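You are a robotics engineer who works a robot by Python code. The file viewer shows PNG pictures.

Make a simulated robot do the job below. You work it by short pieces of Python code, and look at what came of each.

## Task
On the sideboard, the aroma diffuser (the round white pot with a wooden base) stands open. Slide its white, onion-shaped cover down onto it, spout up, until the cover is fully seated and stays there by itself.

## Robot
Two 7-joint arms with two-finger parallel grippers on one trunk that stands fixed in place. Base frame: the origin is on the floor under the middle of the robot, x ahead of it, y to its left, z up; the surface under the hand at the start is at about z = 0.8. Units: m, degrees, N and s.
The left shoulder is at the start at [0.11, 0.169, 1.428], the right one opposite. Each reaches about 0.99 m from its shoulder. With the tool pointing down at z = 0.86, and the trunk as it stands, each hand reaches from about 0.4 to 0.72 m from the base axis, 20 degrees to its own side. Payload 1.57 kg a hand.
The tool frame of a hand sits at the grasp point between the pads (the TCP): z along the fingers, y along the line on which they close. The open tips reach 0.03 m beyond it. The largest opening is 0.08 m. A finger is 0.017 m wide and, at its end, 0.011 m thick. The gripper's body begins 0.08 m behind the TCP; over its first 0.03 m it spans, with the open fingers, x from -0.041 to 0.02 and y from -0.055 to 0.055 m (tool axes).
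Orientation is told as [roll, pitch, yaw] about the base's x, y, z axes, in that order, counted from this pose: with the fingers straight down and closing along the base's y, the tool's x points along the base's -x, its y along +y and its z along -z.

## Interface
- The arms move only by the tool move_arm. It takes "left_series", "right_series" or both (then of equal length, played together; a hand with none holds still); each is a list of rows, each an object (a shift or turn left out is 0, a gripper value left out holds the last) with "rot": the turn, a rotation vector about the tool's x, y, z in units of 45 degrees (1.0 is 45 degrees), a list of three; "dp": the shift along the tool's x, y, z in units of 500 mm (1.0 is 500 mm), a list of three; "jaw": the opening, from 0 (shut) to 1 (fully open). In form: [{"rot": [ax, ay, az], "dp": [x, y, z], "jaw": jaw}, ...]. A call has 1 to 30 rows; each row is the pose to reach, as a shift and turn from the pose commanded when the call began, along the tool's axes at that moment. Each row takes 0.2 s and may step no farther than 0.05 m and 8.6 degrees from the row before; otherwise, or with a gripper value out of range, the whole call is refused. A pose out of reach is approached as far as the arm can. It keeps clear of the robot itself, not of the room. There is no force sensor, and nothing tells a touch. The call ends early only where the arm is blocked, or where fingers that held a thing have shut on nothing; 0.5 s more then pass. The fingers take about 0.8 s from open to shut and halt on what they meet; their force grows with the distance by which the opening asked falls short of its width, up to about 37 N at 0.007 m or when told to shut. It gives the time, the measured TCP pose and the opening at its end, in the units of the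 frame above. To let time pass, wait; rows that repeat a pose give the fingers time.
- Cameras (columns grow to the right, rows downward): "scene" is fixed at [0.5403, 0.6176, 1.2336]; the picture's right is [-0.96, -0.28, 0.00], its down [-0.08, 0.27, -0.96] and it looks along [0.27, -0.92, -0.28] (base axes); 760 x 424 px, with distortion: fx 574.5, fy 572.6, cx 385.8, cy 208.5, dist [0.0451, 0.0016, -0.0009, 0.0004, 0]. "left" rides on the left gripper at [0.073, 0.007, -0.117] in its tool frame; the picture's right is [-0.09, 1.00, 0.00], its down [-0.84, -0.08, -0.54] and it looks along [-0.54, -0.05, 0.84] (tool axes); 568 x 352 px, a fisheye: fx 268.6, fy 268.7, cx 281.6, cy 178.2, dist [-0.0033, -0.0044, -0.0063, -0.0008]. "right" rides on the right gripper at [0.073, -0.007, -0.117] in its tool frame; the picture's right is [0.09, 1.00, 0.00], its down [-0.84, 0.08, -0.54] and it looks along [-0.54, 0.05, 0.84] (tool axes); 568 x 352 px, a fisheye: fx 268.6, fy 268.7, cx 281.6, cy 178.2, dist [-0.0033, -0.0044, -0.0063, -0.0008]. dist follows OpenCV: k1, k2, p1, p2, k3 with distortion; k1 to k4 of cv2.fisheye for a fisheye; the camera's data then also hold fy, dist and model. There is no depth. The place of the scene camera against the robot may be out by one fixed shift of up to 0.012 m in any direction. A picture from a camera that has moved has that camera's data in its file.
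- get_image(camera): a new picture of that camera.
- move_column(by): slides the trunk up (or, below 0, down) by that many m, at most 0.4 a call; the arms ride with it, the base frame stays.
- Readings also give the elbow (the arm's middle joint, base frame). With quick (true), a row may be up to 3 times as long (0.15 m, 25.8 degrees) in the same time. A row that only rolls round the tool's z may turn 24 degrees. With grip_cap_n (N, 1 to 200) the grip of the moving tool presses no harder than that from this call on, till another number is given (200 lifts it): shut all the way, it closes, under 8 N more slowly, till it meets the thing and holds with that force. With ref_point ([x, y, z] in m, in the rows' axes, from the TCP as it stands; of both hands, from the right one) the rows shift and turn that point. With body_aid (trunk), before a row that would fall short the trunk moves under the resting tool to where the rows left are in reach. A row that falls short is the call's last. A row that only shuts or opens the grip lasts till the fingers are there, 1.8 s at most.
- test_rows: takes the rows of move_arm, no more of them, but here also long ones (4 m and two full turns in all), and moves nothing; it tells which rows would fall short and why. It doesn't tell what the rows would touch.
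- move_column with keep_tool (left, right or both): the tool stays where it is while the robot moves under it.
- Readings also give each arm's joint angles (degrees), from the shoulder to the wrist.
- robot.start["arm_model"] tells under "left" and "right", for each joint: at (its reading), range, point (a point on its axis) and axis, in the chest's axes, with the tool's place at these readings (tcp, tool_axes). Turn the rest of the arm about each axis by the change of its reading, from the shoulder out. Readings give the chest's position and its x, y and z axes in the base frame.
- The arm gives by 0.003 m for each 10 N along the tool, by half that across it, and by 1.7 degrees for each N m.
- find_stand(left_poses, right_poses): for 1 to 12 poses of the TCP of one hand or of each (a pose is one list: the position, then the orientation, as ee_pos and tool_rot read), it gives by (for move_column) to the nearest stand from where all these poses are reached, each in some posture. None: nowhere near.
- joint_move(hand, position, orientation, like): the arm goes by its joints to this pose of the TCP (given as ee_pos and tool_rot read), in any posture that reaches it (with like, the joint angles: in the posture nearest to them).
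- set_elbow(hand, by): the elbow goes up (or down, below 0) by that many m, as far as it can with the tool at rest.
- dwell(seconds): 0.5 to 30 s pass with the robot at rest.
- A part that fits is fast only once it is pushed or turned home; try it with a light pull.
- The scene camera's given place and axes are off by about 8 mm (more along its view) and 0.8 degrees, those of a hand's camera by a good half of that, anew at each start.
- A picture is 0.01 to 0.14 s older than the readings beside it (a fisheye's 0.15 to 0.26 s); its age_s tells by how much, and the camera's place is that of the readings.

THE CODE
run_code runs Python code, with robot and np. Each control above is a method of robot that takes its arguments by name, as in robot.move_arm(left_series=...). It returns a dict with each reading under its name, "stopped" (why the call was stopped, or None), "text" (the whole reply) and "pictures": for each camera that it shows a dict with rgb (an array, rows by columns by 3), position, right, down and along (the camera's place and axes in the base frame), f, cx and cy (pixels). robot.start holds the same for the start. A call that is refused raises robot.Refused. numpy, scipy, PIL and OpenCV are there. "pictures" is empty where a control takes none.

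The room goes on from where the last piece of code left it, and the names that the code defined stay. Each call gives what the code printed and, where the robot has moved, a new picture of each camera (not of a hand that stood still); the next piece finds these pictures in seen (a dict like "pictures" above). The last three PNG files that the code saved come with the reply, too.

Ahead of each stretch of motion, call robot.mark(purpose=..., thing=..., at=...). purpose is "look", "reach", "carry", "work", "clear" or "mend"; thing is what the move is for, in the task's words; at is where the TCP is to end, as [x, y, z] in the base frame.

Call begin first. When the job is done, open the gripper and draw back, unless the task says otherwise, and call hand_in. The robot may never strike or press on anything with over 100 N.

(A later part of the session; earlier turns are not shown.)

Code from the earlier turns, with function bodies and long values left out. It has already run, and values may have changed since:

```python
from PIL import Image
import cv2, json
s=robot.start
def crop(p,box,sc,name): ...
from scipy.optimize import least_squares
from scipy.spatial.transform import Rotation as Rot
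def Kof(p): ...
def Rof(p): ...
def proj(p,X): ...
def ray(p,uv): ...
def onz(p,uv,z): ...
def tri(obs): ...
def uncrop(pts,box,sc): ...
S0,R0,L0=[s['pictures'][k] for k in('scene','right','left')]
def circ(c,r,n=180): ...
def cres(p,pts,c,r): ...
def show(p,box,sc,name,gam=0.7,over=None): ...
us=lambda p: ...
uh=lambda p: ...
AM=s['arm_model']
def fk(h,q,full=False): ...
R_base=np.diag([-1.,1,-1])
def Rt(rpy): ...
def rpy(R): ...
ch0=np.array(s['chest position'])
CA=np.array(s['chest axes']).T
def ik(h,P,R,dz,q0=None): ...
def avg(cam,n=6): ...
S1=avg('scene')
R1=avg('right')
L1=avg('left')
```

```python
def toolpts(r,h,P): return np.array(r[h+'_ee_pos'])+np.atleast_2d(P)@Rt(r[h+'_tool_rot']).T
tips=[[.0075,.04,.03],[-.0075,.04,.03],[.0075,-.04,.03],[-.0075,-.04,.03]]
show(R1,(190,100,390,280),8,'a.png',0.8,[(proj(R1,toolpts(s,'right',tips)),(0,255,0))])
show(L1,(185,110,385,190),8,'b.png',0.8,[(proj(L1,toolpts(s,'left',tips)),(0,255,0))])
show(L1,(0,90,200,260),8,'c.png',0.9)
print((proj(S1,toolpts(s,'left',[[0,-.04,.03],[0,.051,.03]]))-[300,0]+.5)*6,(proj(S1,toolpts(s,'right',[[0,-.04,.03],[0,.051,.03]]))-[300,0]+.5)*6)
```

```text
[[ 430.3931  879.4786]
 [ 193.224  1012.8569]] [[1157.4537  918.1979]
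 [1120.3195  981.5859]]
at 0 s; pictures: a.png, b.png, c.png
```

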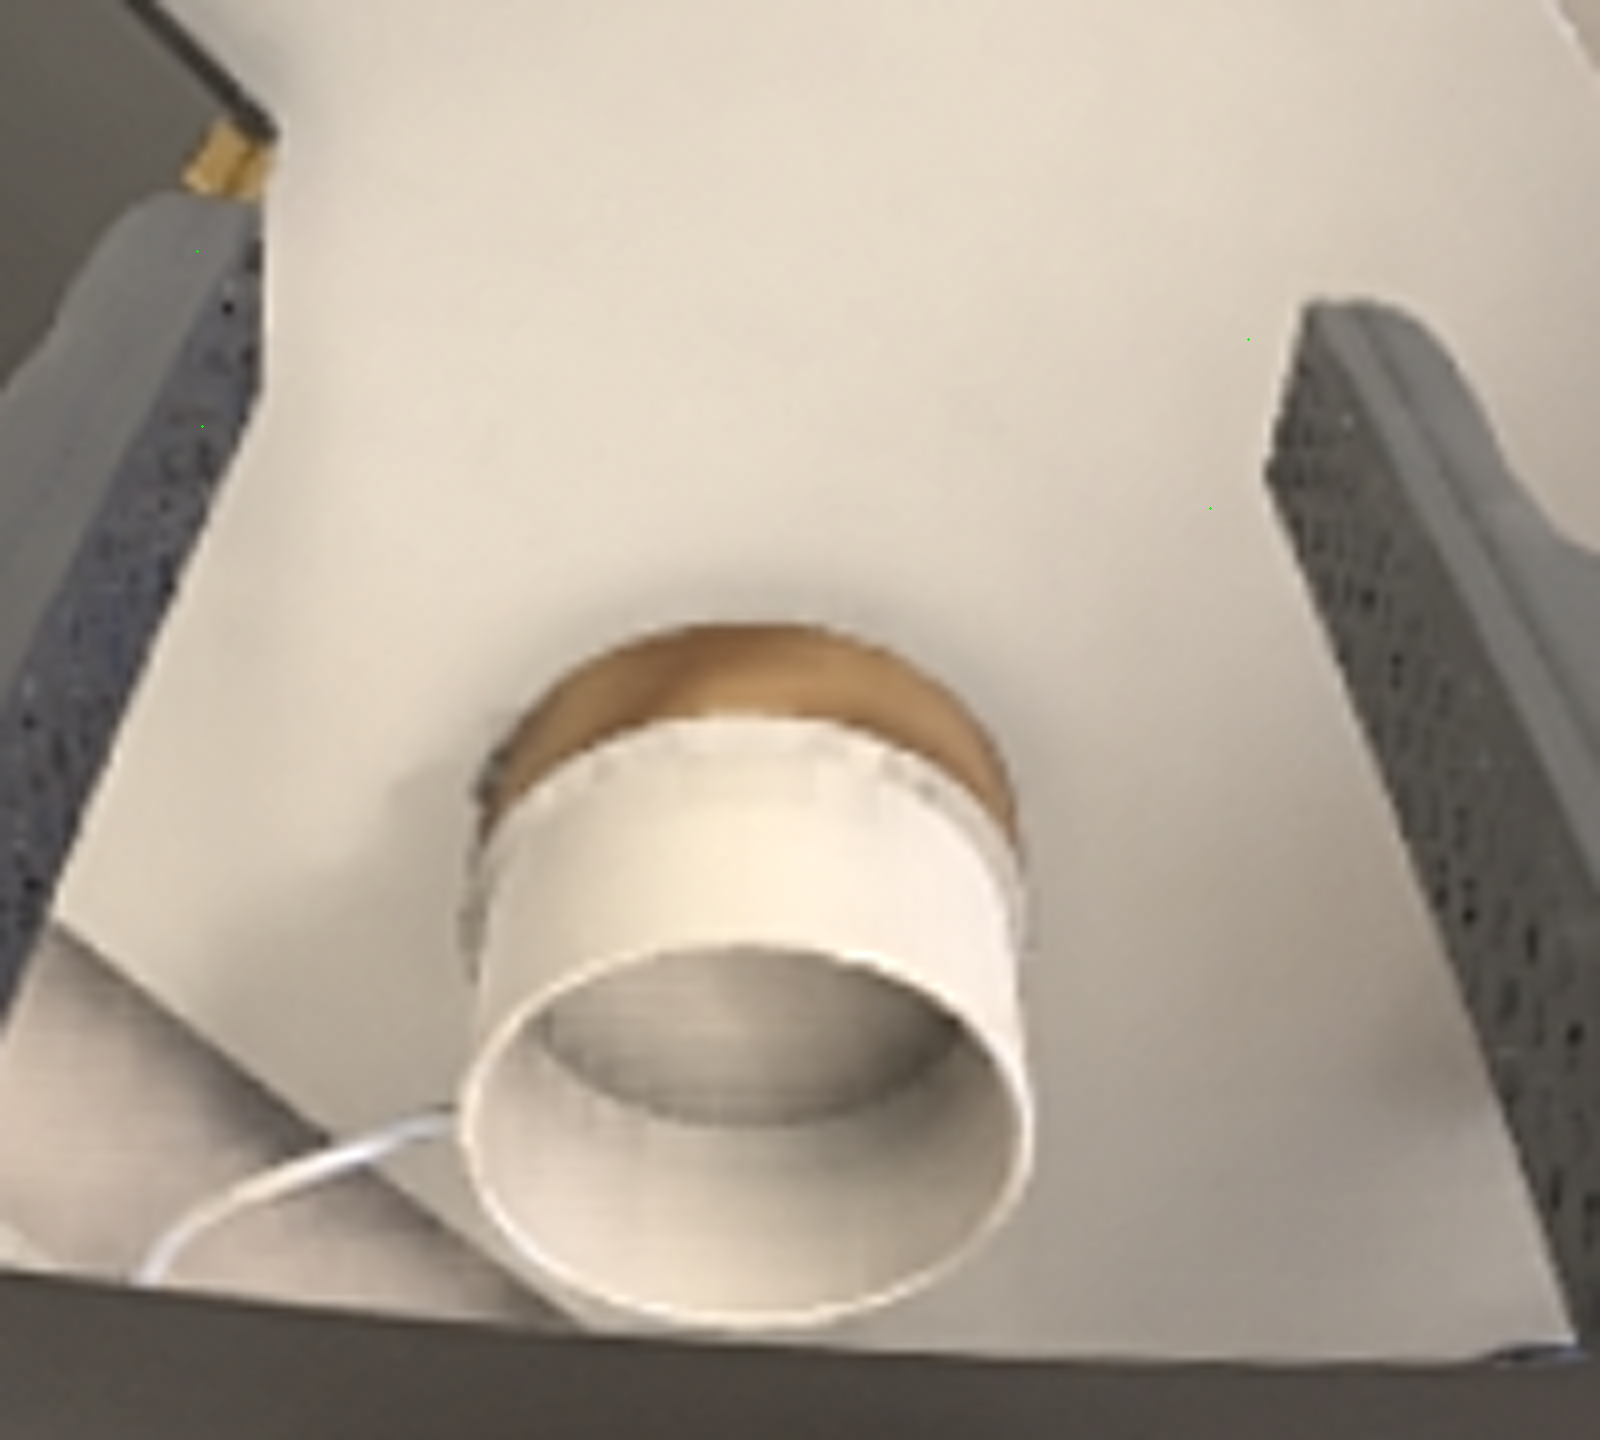

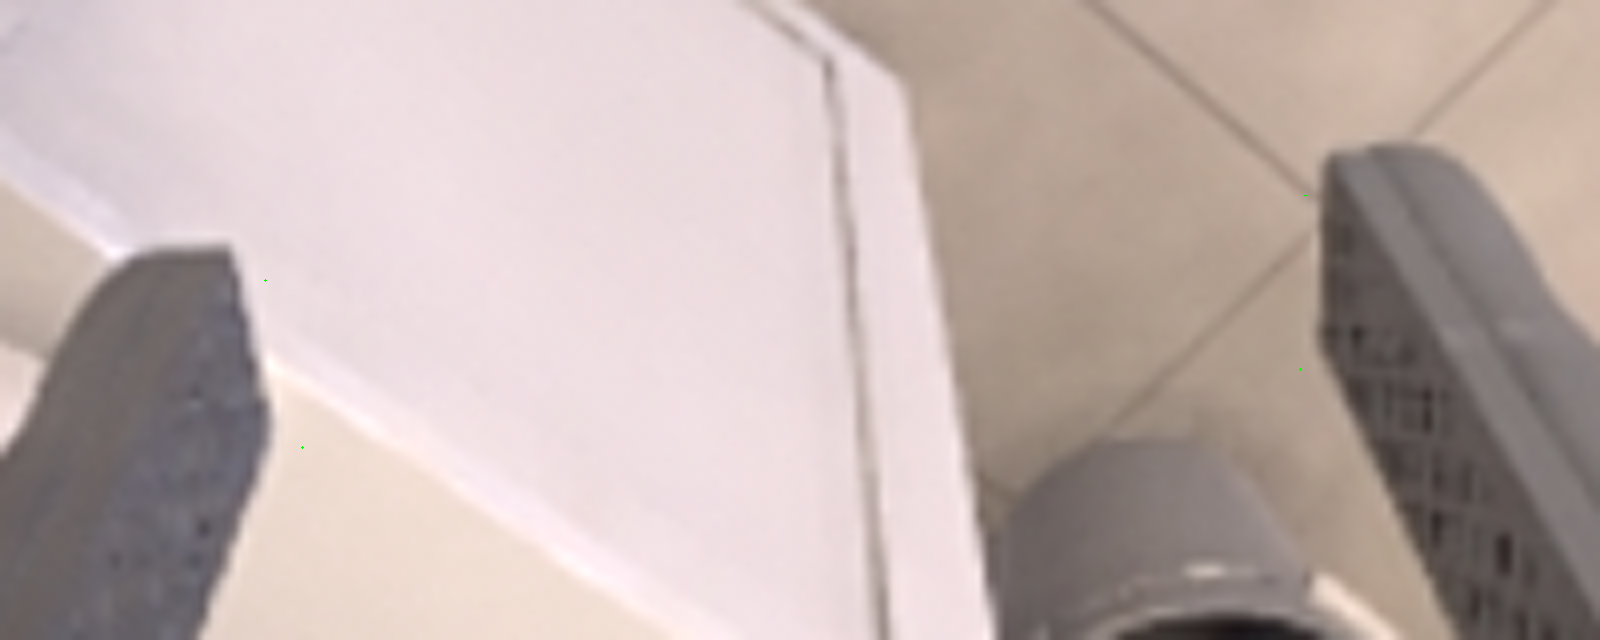

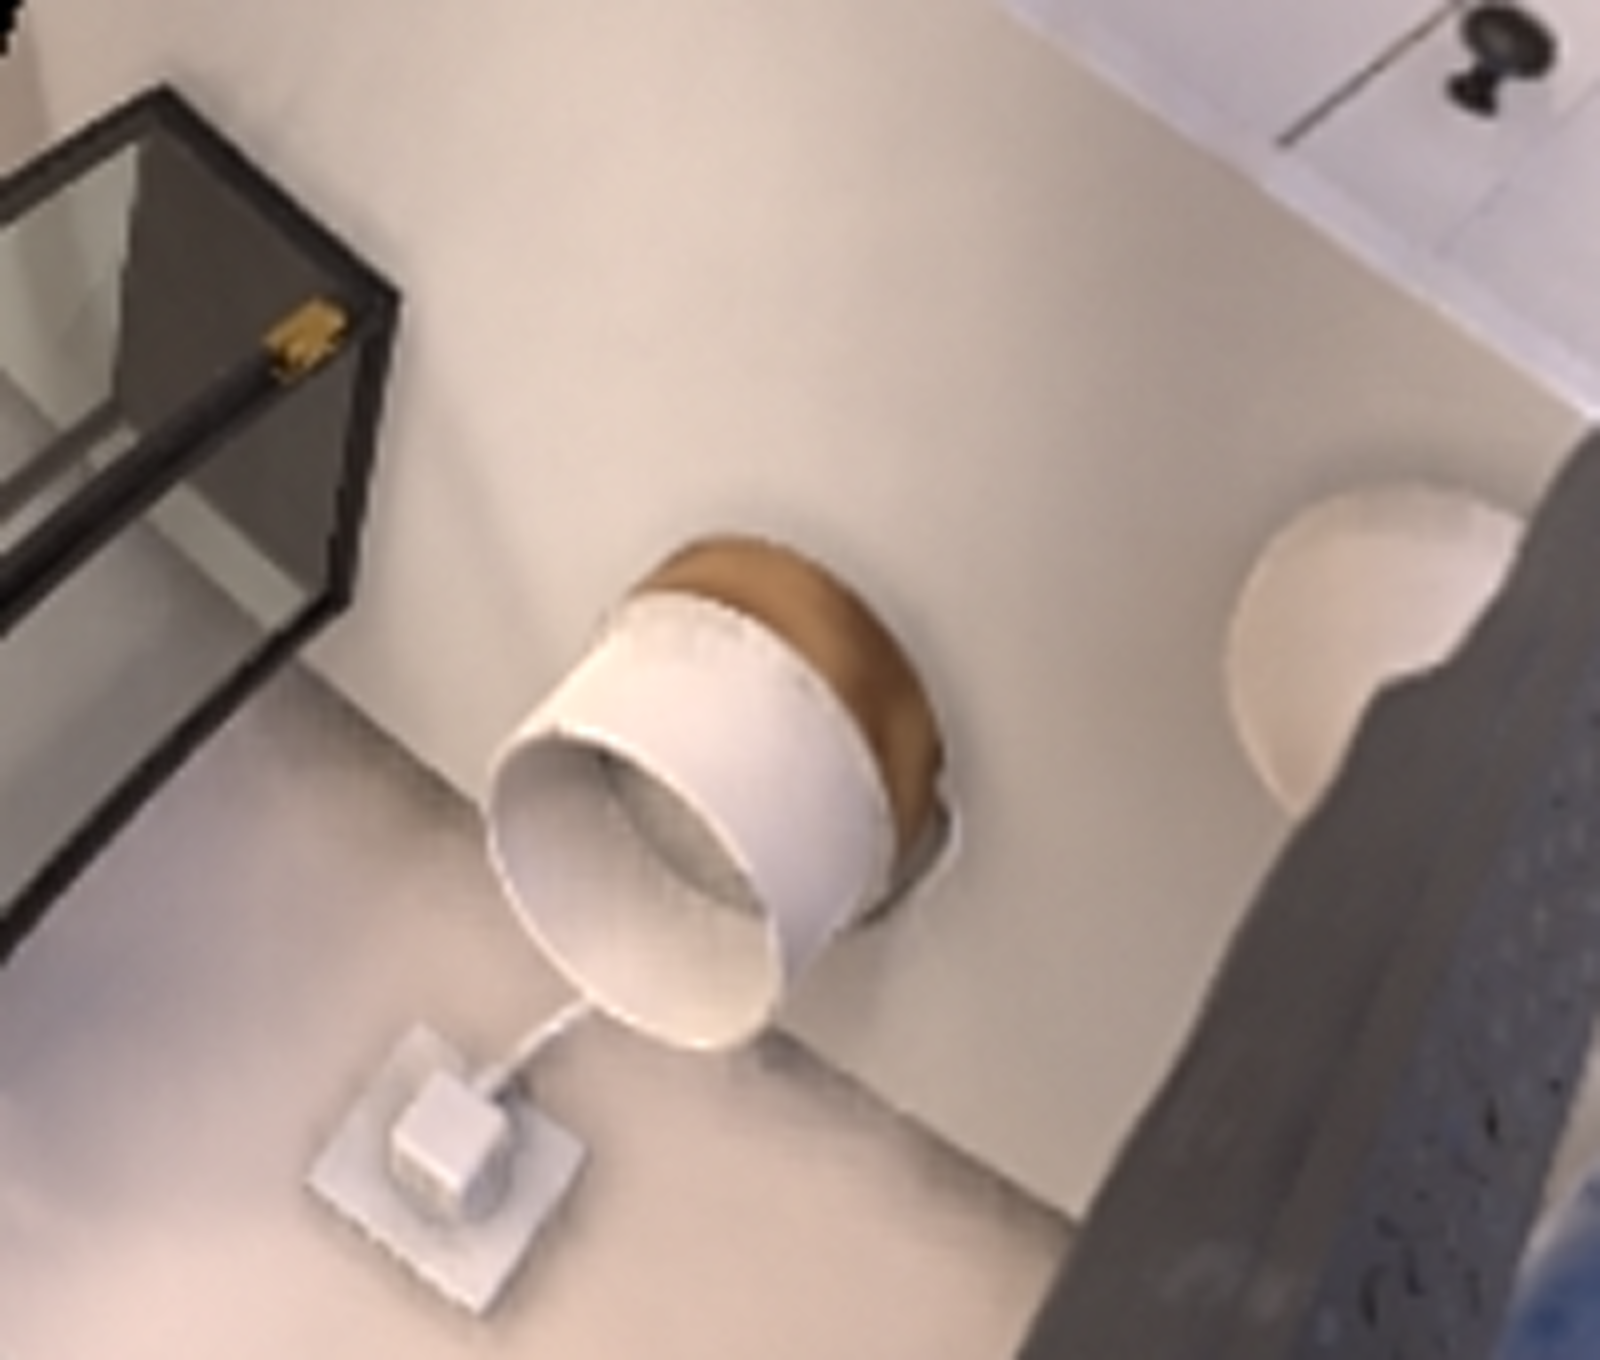

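```python
def corr(p,d):
    q=dict(p); R=Rof(p); q['position']=p['position']+d[:3]@R
    R2=Rot.from_rotvec(d[3:]).as_matrix().T@R
    q['right'],q['down'],q['along']=R2; return q
def cres(p,pts,c,r,nrm=None):
    a=np.linspace(0,2*np.pi,360,endpoint=False)
    X=np.c_[r*np.cos(a),r*np.sin(a),0*a]
    if nrm is not None: X=X@nrm.T
    q=proj(p,X+np.array(c))
    i=((pts[:,None]-q[None])**2).sum(2).argmin(1)
    t=q[(i+1)%360]-q[i-1]; t/=np.linalg.norm(t,axis=1)[:,None]
    e=pts-q[i]; return e[:,0]*t[:,1]-e[:,1]*t[:,0]
V={'scene':np.zeros(6),'right':np.zeros(6),'left':np.zeros(6),'pot':np.array([.87,-.283]),'rim':np.array([.912,.056]),'wtop':np.array([.85,.062]),'wbot':np.array([.815,.062]),
   'cov':np.array([.85,-.06]),'ctop':np.array([.91]),'cbot':np.array([.82,.059]),'plug':np.array([.054]),'zt':np.array([.81]),'edge':np.array([np.radians(45),0.57]),'fw':np.array([.008,.03])}
T={}
T['prior']=lambda v:np.r_[v['scene'][:3]/[.007,.007,.01],v['scene'][3:]/np.radians(.6),v['right'][:3]/.003,v['right'][3:]/np.radians(.35),v['left'][:3]/.003,v['left'][3:]/np.radians(.35),(v['fw']-[.008,.03])/.0007]*0.6
def addpt(name,obs,z=None):
    V[name]=tri([(p,u) for c,p,u in obs])[0]
    PT[name]=obs
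    T[name]=lambda v:np.concatenate([proj(corr(p,v[c]),v[name])[0]-u for c,p,u in PT[name]]+([[ (v[name][2]-v['zt'][0]-z)/.003]] if z is not None else []))
PT={}
uR=lambda p:uncrop(p,(190,100),8); uL=lambda p:uncrop(p,(0,90),8); uP=lambda p:uncrop(p,(290,210),10); uC=lambda p:uncrop(p,(225,275),10); uF=lambda p:uncrop(p,(300,0),6)
addpt('l1',[('scene',S1,us((1113,679))),('right',R1,uR((281,133))),('left',L1,uL((403,295)))],0)
addpt('l2',[('scene',S1,us((1256,648))),('right',R1,uh((487,158))),('left',L1,uL((165,83)))],0)
addpt('l3',[('scene',S1,us((1011,621))),('left',L1,uL((350,606)))],0)
addpt('lk',[('scene',S1,us((1278,494))),('right',R1,uh((390,185)))])
addpt('lh',[('scene',S1,us((1120,623))),('left',L1,uL((306,338)))])
addpt('lb',[('scene',S1,us((308,755))),('left',L1,uh((687,765)))])
addpt('k1',[('scene',S1,us((1266,1005))),('left',L1,uh((340,130)))])
addpt('k2',[('scene',S1,us((1539,909))),('left',L1,uh((178,22)))])
addpt('s1',[('scene',S1,us((861,429))),('left',L1,uL((305,1183)))])
addpt('s2',[('scene',S1,us((765,437))),('left',L1,uL((481,1314)))])
addpt('s3',[('scene',S1,uP((180,46))),('left',L1,uL((586,1150)))])
def tipP(v,w=.04): 
    a,b=v['fw']; return np.array([[a,w,b],[-a,w,b],[a,-w,b],[-a,-w,b]])
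T['tipR']=lambda v:(proj(corr(R1,v['right']),toolpts(s,'right',tipP(v)))-uR([(1306,298),(1264,478),(263,203),(265,395)])).ravel()
T['tipL']=lambda v:(proj(corr(L1,v['left']),toolpts(s,'left',tipP(v)))-uncrop([(1324,155),(1318,345),(232,243),(273,425)],(185,110),8)).ravel()
T['tipS']=lambda v:(proj(corr(S1,v['scene']),np.r_[toolpts(s,'left',[[0,-.04,v['fw'][1]],[0,.049,v['fw'][1]]]),toolpts(s,'right',[[.008,-.045,v['fw'][1]],[0,.049,v['fw'][1]]])])-uF([(455,856),(228,974),(1181,909),(1113,969)])).ravel()
def addc(name,cam,p,pts,fn): T[name]=lambda v:cres(corr(p,v[cam]),pts,*fn(v))
rimf=lambda v:(np.r_[v['pot'],v['rim'][0]],v['rim'][1]); wtf=lambda v:(np.r_[v['pot'],v['wtop'][0]],v['wtop'][1]); wbf=lambda v:(np.r_[v['pot'],v['wbot'][0]],v['wbot'][1])
addc('rimS','scene',S1,uP([(199,212),(235,165),(320,127),(550,103),(700,118),(790,155),(836,205),(795,255),(690,292),(520,313),(370,303),(250,268)]),rimf)
addc('rimR','right',R1,uR([(469,1130),(500,1045),(600,970),(745,940),(870,958),(975,1025),(1028,1130),(990,1228),(890,1298),(750,1323),(620,1300),(515,1230)]),rimf)
addc('rimL','left',L1,uL([(489,815),(505,758),(565,733),(640,755),(720,828),(770,920),(778,980),(755,1032),(705,1047),(620,1018),(540,945),(503,880)]),rimf)
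addc('wtS','scene',S1,uP([(185,588),(250,628),(370,660),(510,670),(660,655),(780,620),(860,568)]),wtf)
addc('wtR','right',R1,uR([(490,842),(540,778),(630,730),(745,713),(860,730),(950,782),(1005,845)]),wtf)
addc('wtL','left',L1,uL([(640,594),(690,591),(760,620),(830,690),(880,780),(898,850)]),wtf)
addc('wbS','scene',S1,uP([(290,822),(400,848),(520,855),(660,840),(780,800),(850,755)]),wbf)
addc('wbR','right',R1,uR([(540,712),(630,646),(750,622),(860,640),(950,700),(1000,770)]),wbf)
addc('wbL','left',L1,uL([(700,537),(750,537),(820,567),(890,640),(935,730)]),wbf)
cbf=lambda v:(np.r_[v['cov'],v['cbot'][0]],v['cbot'][1])
addc('cbS','scene',S1,uC([(110,720),(140,795),(230,862),(340,890),(470,899),(620,886),(740,848),(840,800),(915,730),(940,660)]),cbf)
addc('cbL','left',L1,uL([(1226,650),(1250,570),(1320,502),(1410,482),(1500,505)]),cbf)
addc('plS','scene',S1,uC([(260,890),(350,916),(470,928),(600,917),(720,885),(800,842)]),lambda v:(np.r_[v['cov'],v['zt']],v['plug'][0]))
T['ctS']=lambda v:proj(corr(S1,v['scene']),np.r_[v['cov'],v['ctop']])[0]-uC((509,142))
def eres(v,cam,p,uv):
    q=corr(p,v[cam]); X=onz(q,uv,v['zt'][0]); a,d=v['edge']
    return (X[:,0]*np.sin(a)-X[:,1]*np.cos(a)-d)/np.linalg.norm(X-q['position'],axis=1)*q['f']*0.5
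T['edge']=lambda v:np.r_[eres(v,'right',R1,uh([(933,0),(1120,247),(1275,510),(1388,790)])),eres(v,'left',L1,np.r_[uL([(1000,0),(1590,415)]),uh([(960,668)])])]
def solve(show=True):
    ks=list(V); n=np.cumsum([0]+[len(V[k]) for k in ks])
    un=lambda x:{k:x[n[i]:n[i+1]] for i,k in enumerate(ks)}
    f=lambda x:np.concatenate([t(un(x)) for t in T.values()])
    r=least_squares(f,np.concatenate([V[k] for k in ks]),x_scale=1e-3,loss='soft_l1',max_nfev=25)
    V.update(un(r.x)); sd=un(np.sqrt(np.diag(np.linalg.pinv(r.jac.T@r.jac)))*0.6)
    if show:
        for k in ks:
            if k not in PT: print(k,V[k],'+-',sd[k])
        print({k:round(float(np.sqrt(np.mean(t(V)**2))),2) for k,t in T.items()})
solve()
```

```text
scene [-0.0046  0.0025 -0.0093 -0.0039  0.0058 -0.0144] +- [0.0011 0.0012 0.0033 0.0018 0.0018 0.0036]
right [-0.0041  0.0021 -0.0014 -0.0064 -0.004  -0.0012] +- [0.0009 0.0008 0.0009 0.0041 0.0049 0.0032]
left [-0.0001  0.0016  0.0077  0.0008  0.003   0.0052] +- [0.0004 0.0007 0.0009 0.0036 0.0021 0.0019]
pot [ 0.8801 -0.286 ] +- [0.0013 0.0013]
rim [0.9048 0.0566] +- [0.0016 0.0003]
wtop [0.842  0.0637] +- [0.0019 0.0007]
wbot [0.8071 0.0629] +- [0.002  0.0008]
cov [ 0.8894 -0.0443] +- [0.0019 0.0023]
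ctop [0.8939] +- [0.0022]
cbot [0.81   0.0589] +- [0.0026 0.0006]
plug [0.0538] +- [0.0029]
zt [0.8026] +- [0.0022]
edge [0.7864 0.5672] +- [0.0045 0.0023]
fw [0.008 0.03 ] +- [0.0002 0.0007]
{'prior': 0.53, 'l1': 0.64, 'l2': 0.13, 'l3': 0.21, 'lk': 0.08, 'lh': 0.07, 'lb': 0.03, 'k1': 0.06, 'k2': 0.21, 's1': 0.52, 's2': 0.23, 's3': 0.05, 'tipR': 0.21, 'tipL': 0.38, 'tipS': 0.42, 'rimS': 0.27, 'rimR': 0.29, 'rimL': 0.33, 'wtS': 0.18, 'wtR': 0.39, 'wtL': 0.4, 'wbS': 0.14, 'wbR': 0.41, 'wbL': 0.41, 'cbS': 0.23, 'cbL': 0.8, 'plS': 0.17, 'ctS': 0.11, 'edge': 0.27}
at 0 s; pictures: none, as the robot has not moved
```

```python
from scipy.spatial.transform import Slerp
GO=0.012
for dz in(0,-0.1,-0.15,-0.2,-0.25):
  for pitch in(-65,-70):
    o=[]
    for P,yaw in (([0.82,-0.055,0.91],8),([0.889,-0.044,0.885],8),([0.88,-0.286,1.01],-8),([0.88,-0.286,0.975],-8)):
        R=Rt([0,pitch,yaw]); q,e=ik('right',np.array(P)-GO*R[:,2],R,dz); o.append((q.round(0).astype(int).tolist(),round(float(e),1)))
    print(dz,pitch,o)
def mkrows(P0,R0_,poses,jaws=None):
    rows=[]
    for i,(P,R) in enumerate(poses):
        r={'dp':(R0_.T@(P-P0)/0.5).tolist(),'rot':(np.degrees(Rot.from_matrix(R0_.T@R).as_rotvec())/45).tolist()}
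        if jaws is not None: r['jaw']=float(jaws[i])
        rows.append(r)
    return rows
def path(ctrl,Ra,Rb,n):
    from math import comb
    ctrl=np.array(ctrl,float); m=len(ctrl)-1; sl=Slerp([0,1],Rot.from_matrix([Ra,Rb])); out=[]
    for i in range(1,n+1):
        u=i/n; t=0.3*u+0.7*(3*u*u-2*u**3); t=min(t,1)
        out.append((sum(comb(m,k)*t**k*(1-t)**(m-k)*ctrl[k] for k in range(m+1)),sl(t).as_matrix()))
    return out
Pc=np.array(s['right_ee_pos']); Rc=Rt(s['right_tool_rot'])
Rg=Rt([0,-70,8]); G=np.array([0.889,-0.044,0.885]); pre=G-(GO+0.065)*Rg[:,2]; print(pre)
for dz in (-0.15,-0.2):
    ps=path([Pc,pre-[0,0,dz]],Rc,Rg,14)
    print(robot.test_rows(right_series=mkrows(Pc,Rc,ps))['text'])
    Rp=Rt([0,-70,-8]); up=np.array([0,0,-dz])
    ps2=[ps[6],ps[-1],(G-GO*Rg[:,2]+up,Rg),(G-GO*Rg[:,2]+up+[0,0,.13],Rg),(np.array([.88,-.286,1.015])-GO*Rp[:,2]+up,Rp),(np.array([.88,-.286,.965])-GO*Rp[:,2]+up,Rp)]
    print(robot.test_rows(right_series=mkrows(Pc,Rc,ps2))['text'])
```

```text
0 -65 [([-49, 14, 25, 9, 31, -8, 5], 0.0), ([-21, 19, 5, 7, -4, -7, 10], 41.1), ([-22, 20, 22, 9, 29, -13, -8], 0.0), ([-15, 20, 16, 8, 23, -10, -8], 0.0)]
0 -70 [([-49, 13, 24, 8, 29, -5, 6], 0.0), ([-21, 18, 5, 7, -4, -6, 11], 43.7), ([-22, 18, 21, 10, 27, -11, -3], 0.0), ([-14, 19, 15, 9, 21, -9, -5], 0.0)]
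-0.1 -65 [([-61, 22, 36, -11, 141, -14, -133], 0.0), ([-28, 22, 11, 6, 10, -9, -1], 0.0), ([-33, 25, 31, 6, 36, -15, -23], 0.0), ([-31, 22, 29, 8, 36, -15, -15], 0.0)]
-0.1 -70 [([-62, 9, 36, 13, 31, -12, 29], 0.0), ([-28, 21, 11, 6, 10, -7, -1], 0.0), ([-33, 21, 32, 10, 37, -15, -10], 0.0), ([-30, 19, 29, 11, 34, -14, -5], 0.0)]
-0.15 -65 [([-55, 27, 36, -5, 72, -8, -76], 22.3), ([-41, 23, 22, 6, 26, -11, -12], 0.0), ([-34, 30, 31, 3, 28, -14, -31], 0.0), ([-34, 26, 32, 5, 35, -15, -26], 0.0)]
-0.15 -70 [([-18, 14, 4, 25, -3, -25, 7], 0.0), ([-41, 20, 22, 9, 25, -11, -5], 0.0), ([-37, 25, 34, 7, 38, -15, -24], 0.0), ([-34, 22, 33, 9, 38, -15, -14], 0.0)]
-0.2 -65 [([-54, 34, 36, -6, 46, -7, -66], 17.8), ([-46, 25, 26, 5, 29, -13, -19], 0.0), ([-32, 34, 29, 2, 16, -14, -29], 0.0), ([-33, 32, 31, 2, 25, -14, -31], 0.0)]
-0.2 -70 [([-57, 33, 36, -4, 43, -7, -58], 32.0), ([-47, 21, 27, 9, 30, -13, -8], 0.0), ([-37, 31, 34, 4, 29, -14, -34], 0.0), ([-37, 27, 34, 6, 36, -15, -28], 0.0)]
-0.25 -65 [([-52, 37, 36, -7, 47, -6, -76], 10.0), ([-46, 30, 27, 2, 25, -12, -27], 0.0), ([-32, 36, 28, 3, 8, -17, -24], 0.0), ([-32, 35, 29, 2, 13, -15, -28], 0.0)]
-0.25 -70 [([-55, 37, 36, -6, 32, -6, -58], 22.2), ([-51, 25, 31, 7, 32, -14, -18], 0.0), ([-35, 36, 31, 2, 15, -14, -32], 0.0), ([-37, 33, 33, 3, 25, -14, -34], 0.0)]
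[ 0.8173 -0.0541  0.9113]
right hand would fall short: row 2, 3, 4, 5, 6, 7, 8, 9, 10, 11, 12, 13, 14 (row 2: joint 3, 6 at its end (1 is at the shoulder); short by 0.008 m and 2.0 degrees; another posture of the arm reaches the last pose; with body_aid the robot looks for a place from which the rows are in reach)
right hand would fall short: row 1, 2, 3 (row 1: joint 3, 6 at its end (1 is at the shoulder); short by 0.14 m and 31.0 degrees; another posture of the arm reaches the last pose; with body_aid the robot looks for a place from which the rows are in reach)
right hand would fall short: row 2, 3, 4, 5, 6, 7, 8, 9, 10, 11, 12, 13, 14 (row 2: joint 3, 6 at its end (1 is at the shoulder); short by 0.008 m and 2.0 degrees; another posture of the arm reaches the last pose; with body_aid the robot looks for a place from which the rows are in reach)
right hand would fall short: row 1, 2, 3, 4 (row 1: joint 3, 6 at its end (1 is at the shoulder); short by 0.14 m and 31.0 degrees; another posture of the arm reaches the last pose; with body_aid the robot looks for a place from which the rows are in reach)
at 0 s; pictures: scene
```

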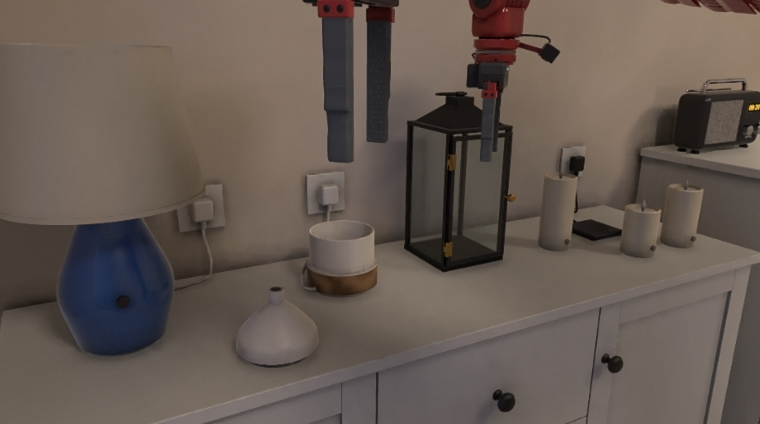

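```python
Sc=corr(S1,V['scene'])
lb=least_squares(lambda x:np.r_[cres(Sc,us([(200,872),(240,885),(290,887),(350,874),(400,843)]),[x[0],x[1],0.803],x[2]),cres(corr(L1,V['left']),uh([(610,700),(650,689),(695,705)]),[x[0],x[1],0.803],x[2])],[1.13,-0.03,0.07]).x
sh=least_squares(lambda x:cres(Sc,us([(0,543),(150,561),(300,551),(430,523),(500,495),(511,475)]),[lb[0],lb[1],x[0]],x[1]),[1.03,0.16]).x
print('lamp',lb,'shade',sh)
dz=-0.11
pre=G-GO*Rg[:,2]+np.array([-0.04,-0.0056,0.018])
q1,e=ik('right',pre,Rg,dz,q0=[-45,22,26,6,25,-10,-10]);print(pre,q1,e)
q0=np.array(AM['right']['at'])
def jpath(q0,q1,dz,n):
    out=[]
    for i in range(1,n+1):
        u=i/n; t=0.3*u+0.7*(3*u*u-2*u**3)
        Tt,A=fk('right',q0+(q1-q0)*t); out.append((CA@Tt+ch0+[0,0,dz],Rot.from_matrix(CA@A).as_matrix()))
    return out
ps=jpath(q0,q1,0,14)
for P,R in ps: print(P,rpy(R).round(1))
print(robot.test_rows(right_series=mkrows(Pc,Rc,ps))['text'])
up=np.array([0,0,-dz])
print(robot.test_rows(right_series=mkrows(Pc,Rc,ps+[(G-GO*Rg[:,2]+up,Rg),(G-GO*Rg[:,2]+up+[0,0,.03],Rg),(np.array([.88,-.17,1.045])-GO*Rp[:,2],Rt([0,-70,0])),(np.array([.88,-.286,1.04])-GO*Rp[:,2],Rp),(np.array([.88,-.286,.99])-GO*Rp[:,2],Rp)]))['text'])
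```

```text
lamp [ 1.1229 -0.0081  0.0565] shade [1.0187 0.1295]
[ 0.8378 -0.0512  0.9071] [-54.672   15.2538  31.7199   9.3375  38.8407 -10.2527   0.6116] 0.00012420248667755374
[ 0.6411 -0.3058  1.082 ] [-1.6 -2.3 -0. ]
[ 0.6605 -0.3026  1.0765] [-4.  -5.9  0. ]
[ 0.6855 -0.2968  1.0705] [ -6.7 -10.7   0.4]
[ 0.7141 -0.287   1.0645] [ -9.6 -16.4   1.4]
[ 0.7444 -0.2722  1.0591] [-12.2 -23.    2.9]
[ 0.7737 -0.2519  1.0543] [-14.4 -29.9   5.1]
[ 0.7997 -0.2262  1.0498] [-16.  -37.1   7.7]
[ 0.8205 -0.1963  1.0451] [-16.7 -44.1  10.3]
[ 0.8348 -0.1644  1.0401] [-16.4 -50.6  12.6]
[ 0.8428 -0.1329  1.0348] [-14.9 -56.5  13.9]
[ 0.8452 -0.1042  1.0293] [-12.1 -61.5  14. ]
[ 0.8438 -0.0802  1.0241] [ -8.1 -65.5  12.7]
[ 0.8407 -0.0622  1.0199] [ -3.6 -68.4  10.3]
[ 0.8378 -0.0512  1.0171] [ -0. -70.   8.]
every row is in reach
every row is in reach
at 0 s; pictures: scene
```

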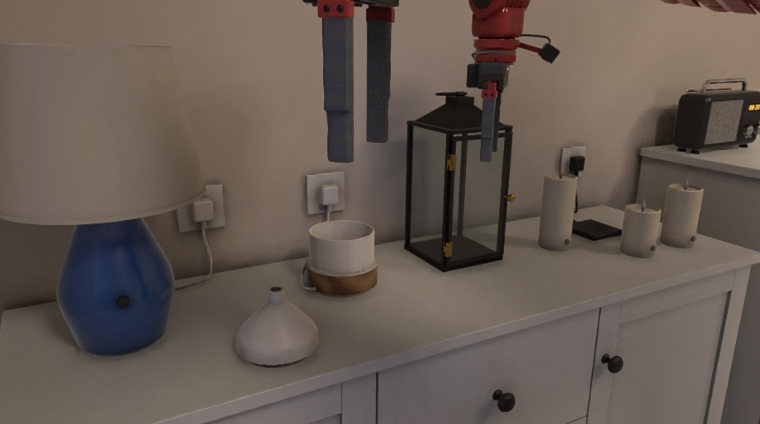

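```python
robot.mark(purpose='reach',thing='onion-shaped cover (its spout)',at=(G-GO*Rg[:,2]).tolist())
r2=robot.move_arm(right_series=mkrows(Pc,Rc,ps,np.linspace(1,0.65,len(ps))))
print(r2['text']); Pc,Rc=ps[-1]
S2=avg('scene',3);R2=avg('right',3);L2=avg('left',3)
show(R2,(0,0,568,352),3,'a.png',0.8);show(S2,(230,140,500,380),5,'b.png',0.8)
```

```text
t: 4.5
left_ee_pos: [0.6831, 0.2038, 1.179]
left_tool_rot: [-0.1, 0.2, 0.0]
left_grip_width: 0.08
left_joint angles: [37.4, 36.8, -21.2, 3.5, 15.6, -39.5, 10.8]
left_elbow: [0.487, 0.2416, 1.3967]
right_ee_pos: [0.8388, -0.0527, 1.0179]
right_tool_rot: [-0.3, -70.1, 8.3]
right_grip_width: 0.0511
right_joint angles: [-45.8, 12.5, 26.0, 12.5, 25.9, -9.8, 13.9]
right_elbow: [0.4151, -0.1314, 1.0896]
right joints allow a turn about the tool's z of: [250.0, -180.0]
trunk travel left (down, up): [-0.741, 0.149]
chest position: [0.0048, 0.0002, 1.342]
chest axes: [[1.0, 0.0, -0.0034], [0.0, 1.0, -0.0005], [0.0034, 0.0005, 1.0]]
at 4 s; pictures: scene, right, a.png, b.png
```

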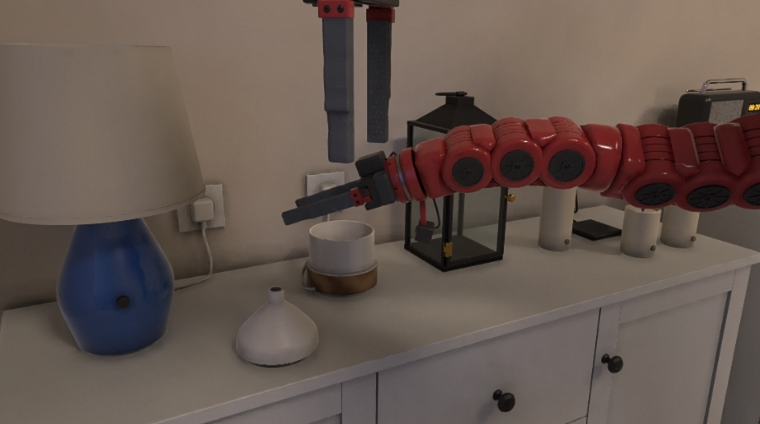

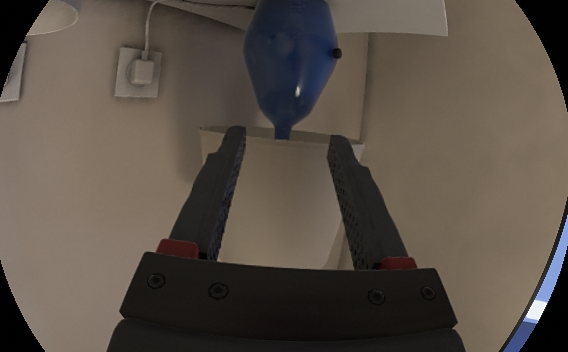

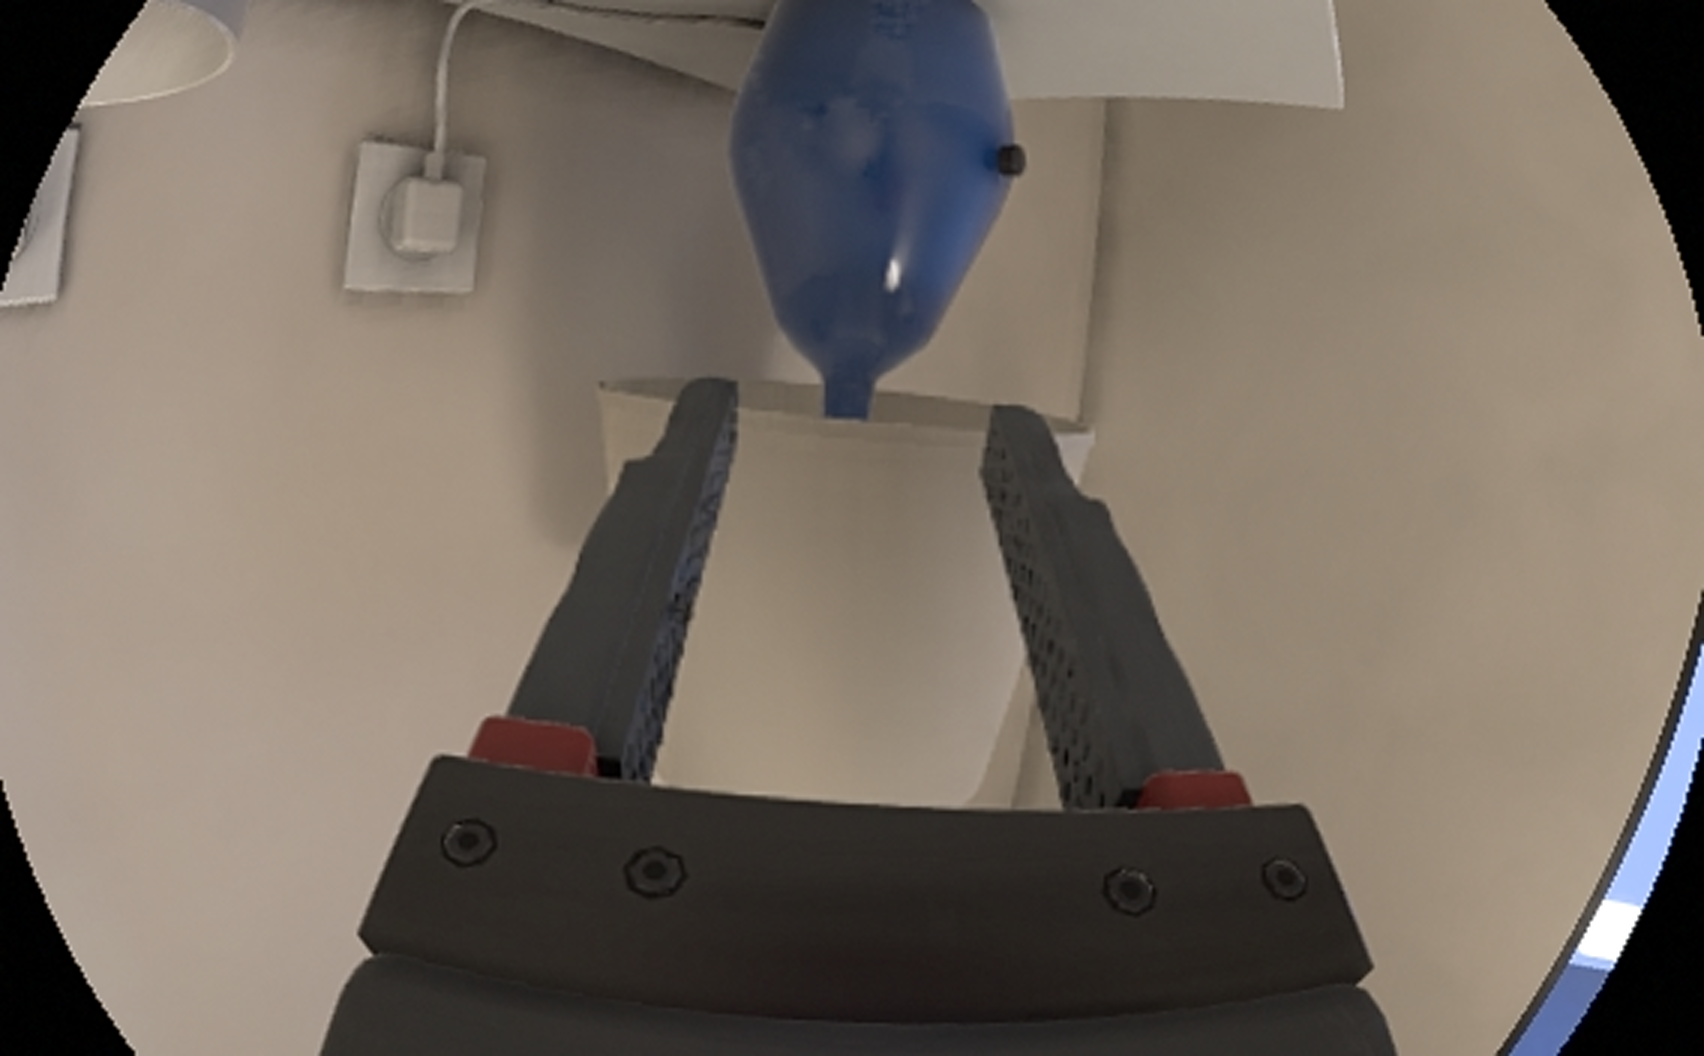

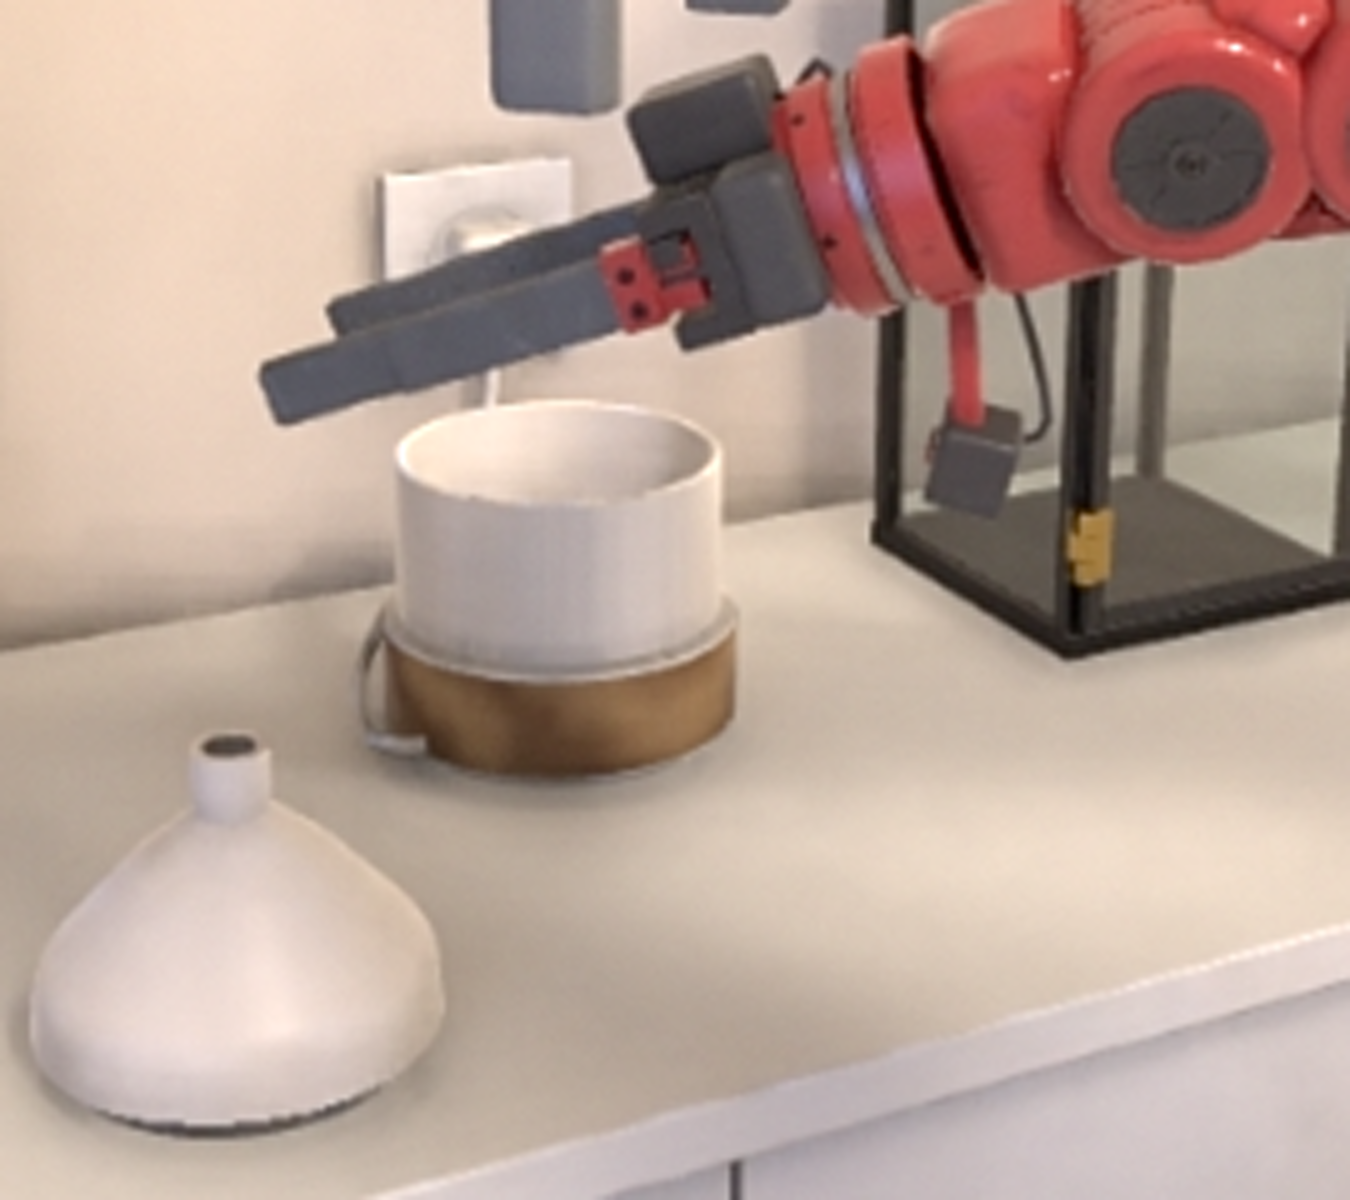

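```python
r3=robot.move_column(by=-0.11); print(r3['text']); Pc=Pc+[0,0,-0.11]
S3=avg('scene',3);R3=avg('right',4);L3=avg('left',3)
show(R3,(0,0,568,352),3,'a.png',0.8);show(S3,(225,230,400,380),8,'b.png',0.9);show(L3,(0,0,568,352),3,'c.png',0.8)
```

```text
t: 6.5
left_ee_pos: [0.6829, 0.2035, 1.0686]
left_tool_rot: [-0.1, 0.2, 0.0]
left_grip_width: 0.08
left_joint angles: [37.0, 36.7, -21.0, 3.7, 15.2, -39.7, 10.7]
left_elbow: [0.4901, 0.2419, 1.2827]
right_ee_pos: [0.8375, -0.0525, 0.9099]
right_tool_rot: [-0.3, -70.2, 8.4]
right_grip_width: 0.0511
right_joint angles: [-47.3, 12.5, 26.9, 12.1, 27.5, -9.5, 13.3]
right_elbow: [0.4149, -0.133, 0.9805]
trunk travel left (down, up): [-0.631, 0.259]
chest position: [0.0042, 0.0006, 1.2323]
chest axes: [[1.0, 0.0, -0.0032], [0.0, 1.0, -0.0005], [0.0032, 0.0005, 1.0]]
at 7 s; pictures: scene, right, left, a.png, b.png, c.png
```

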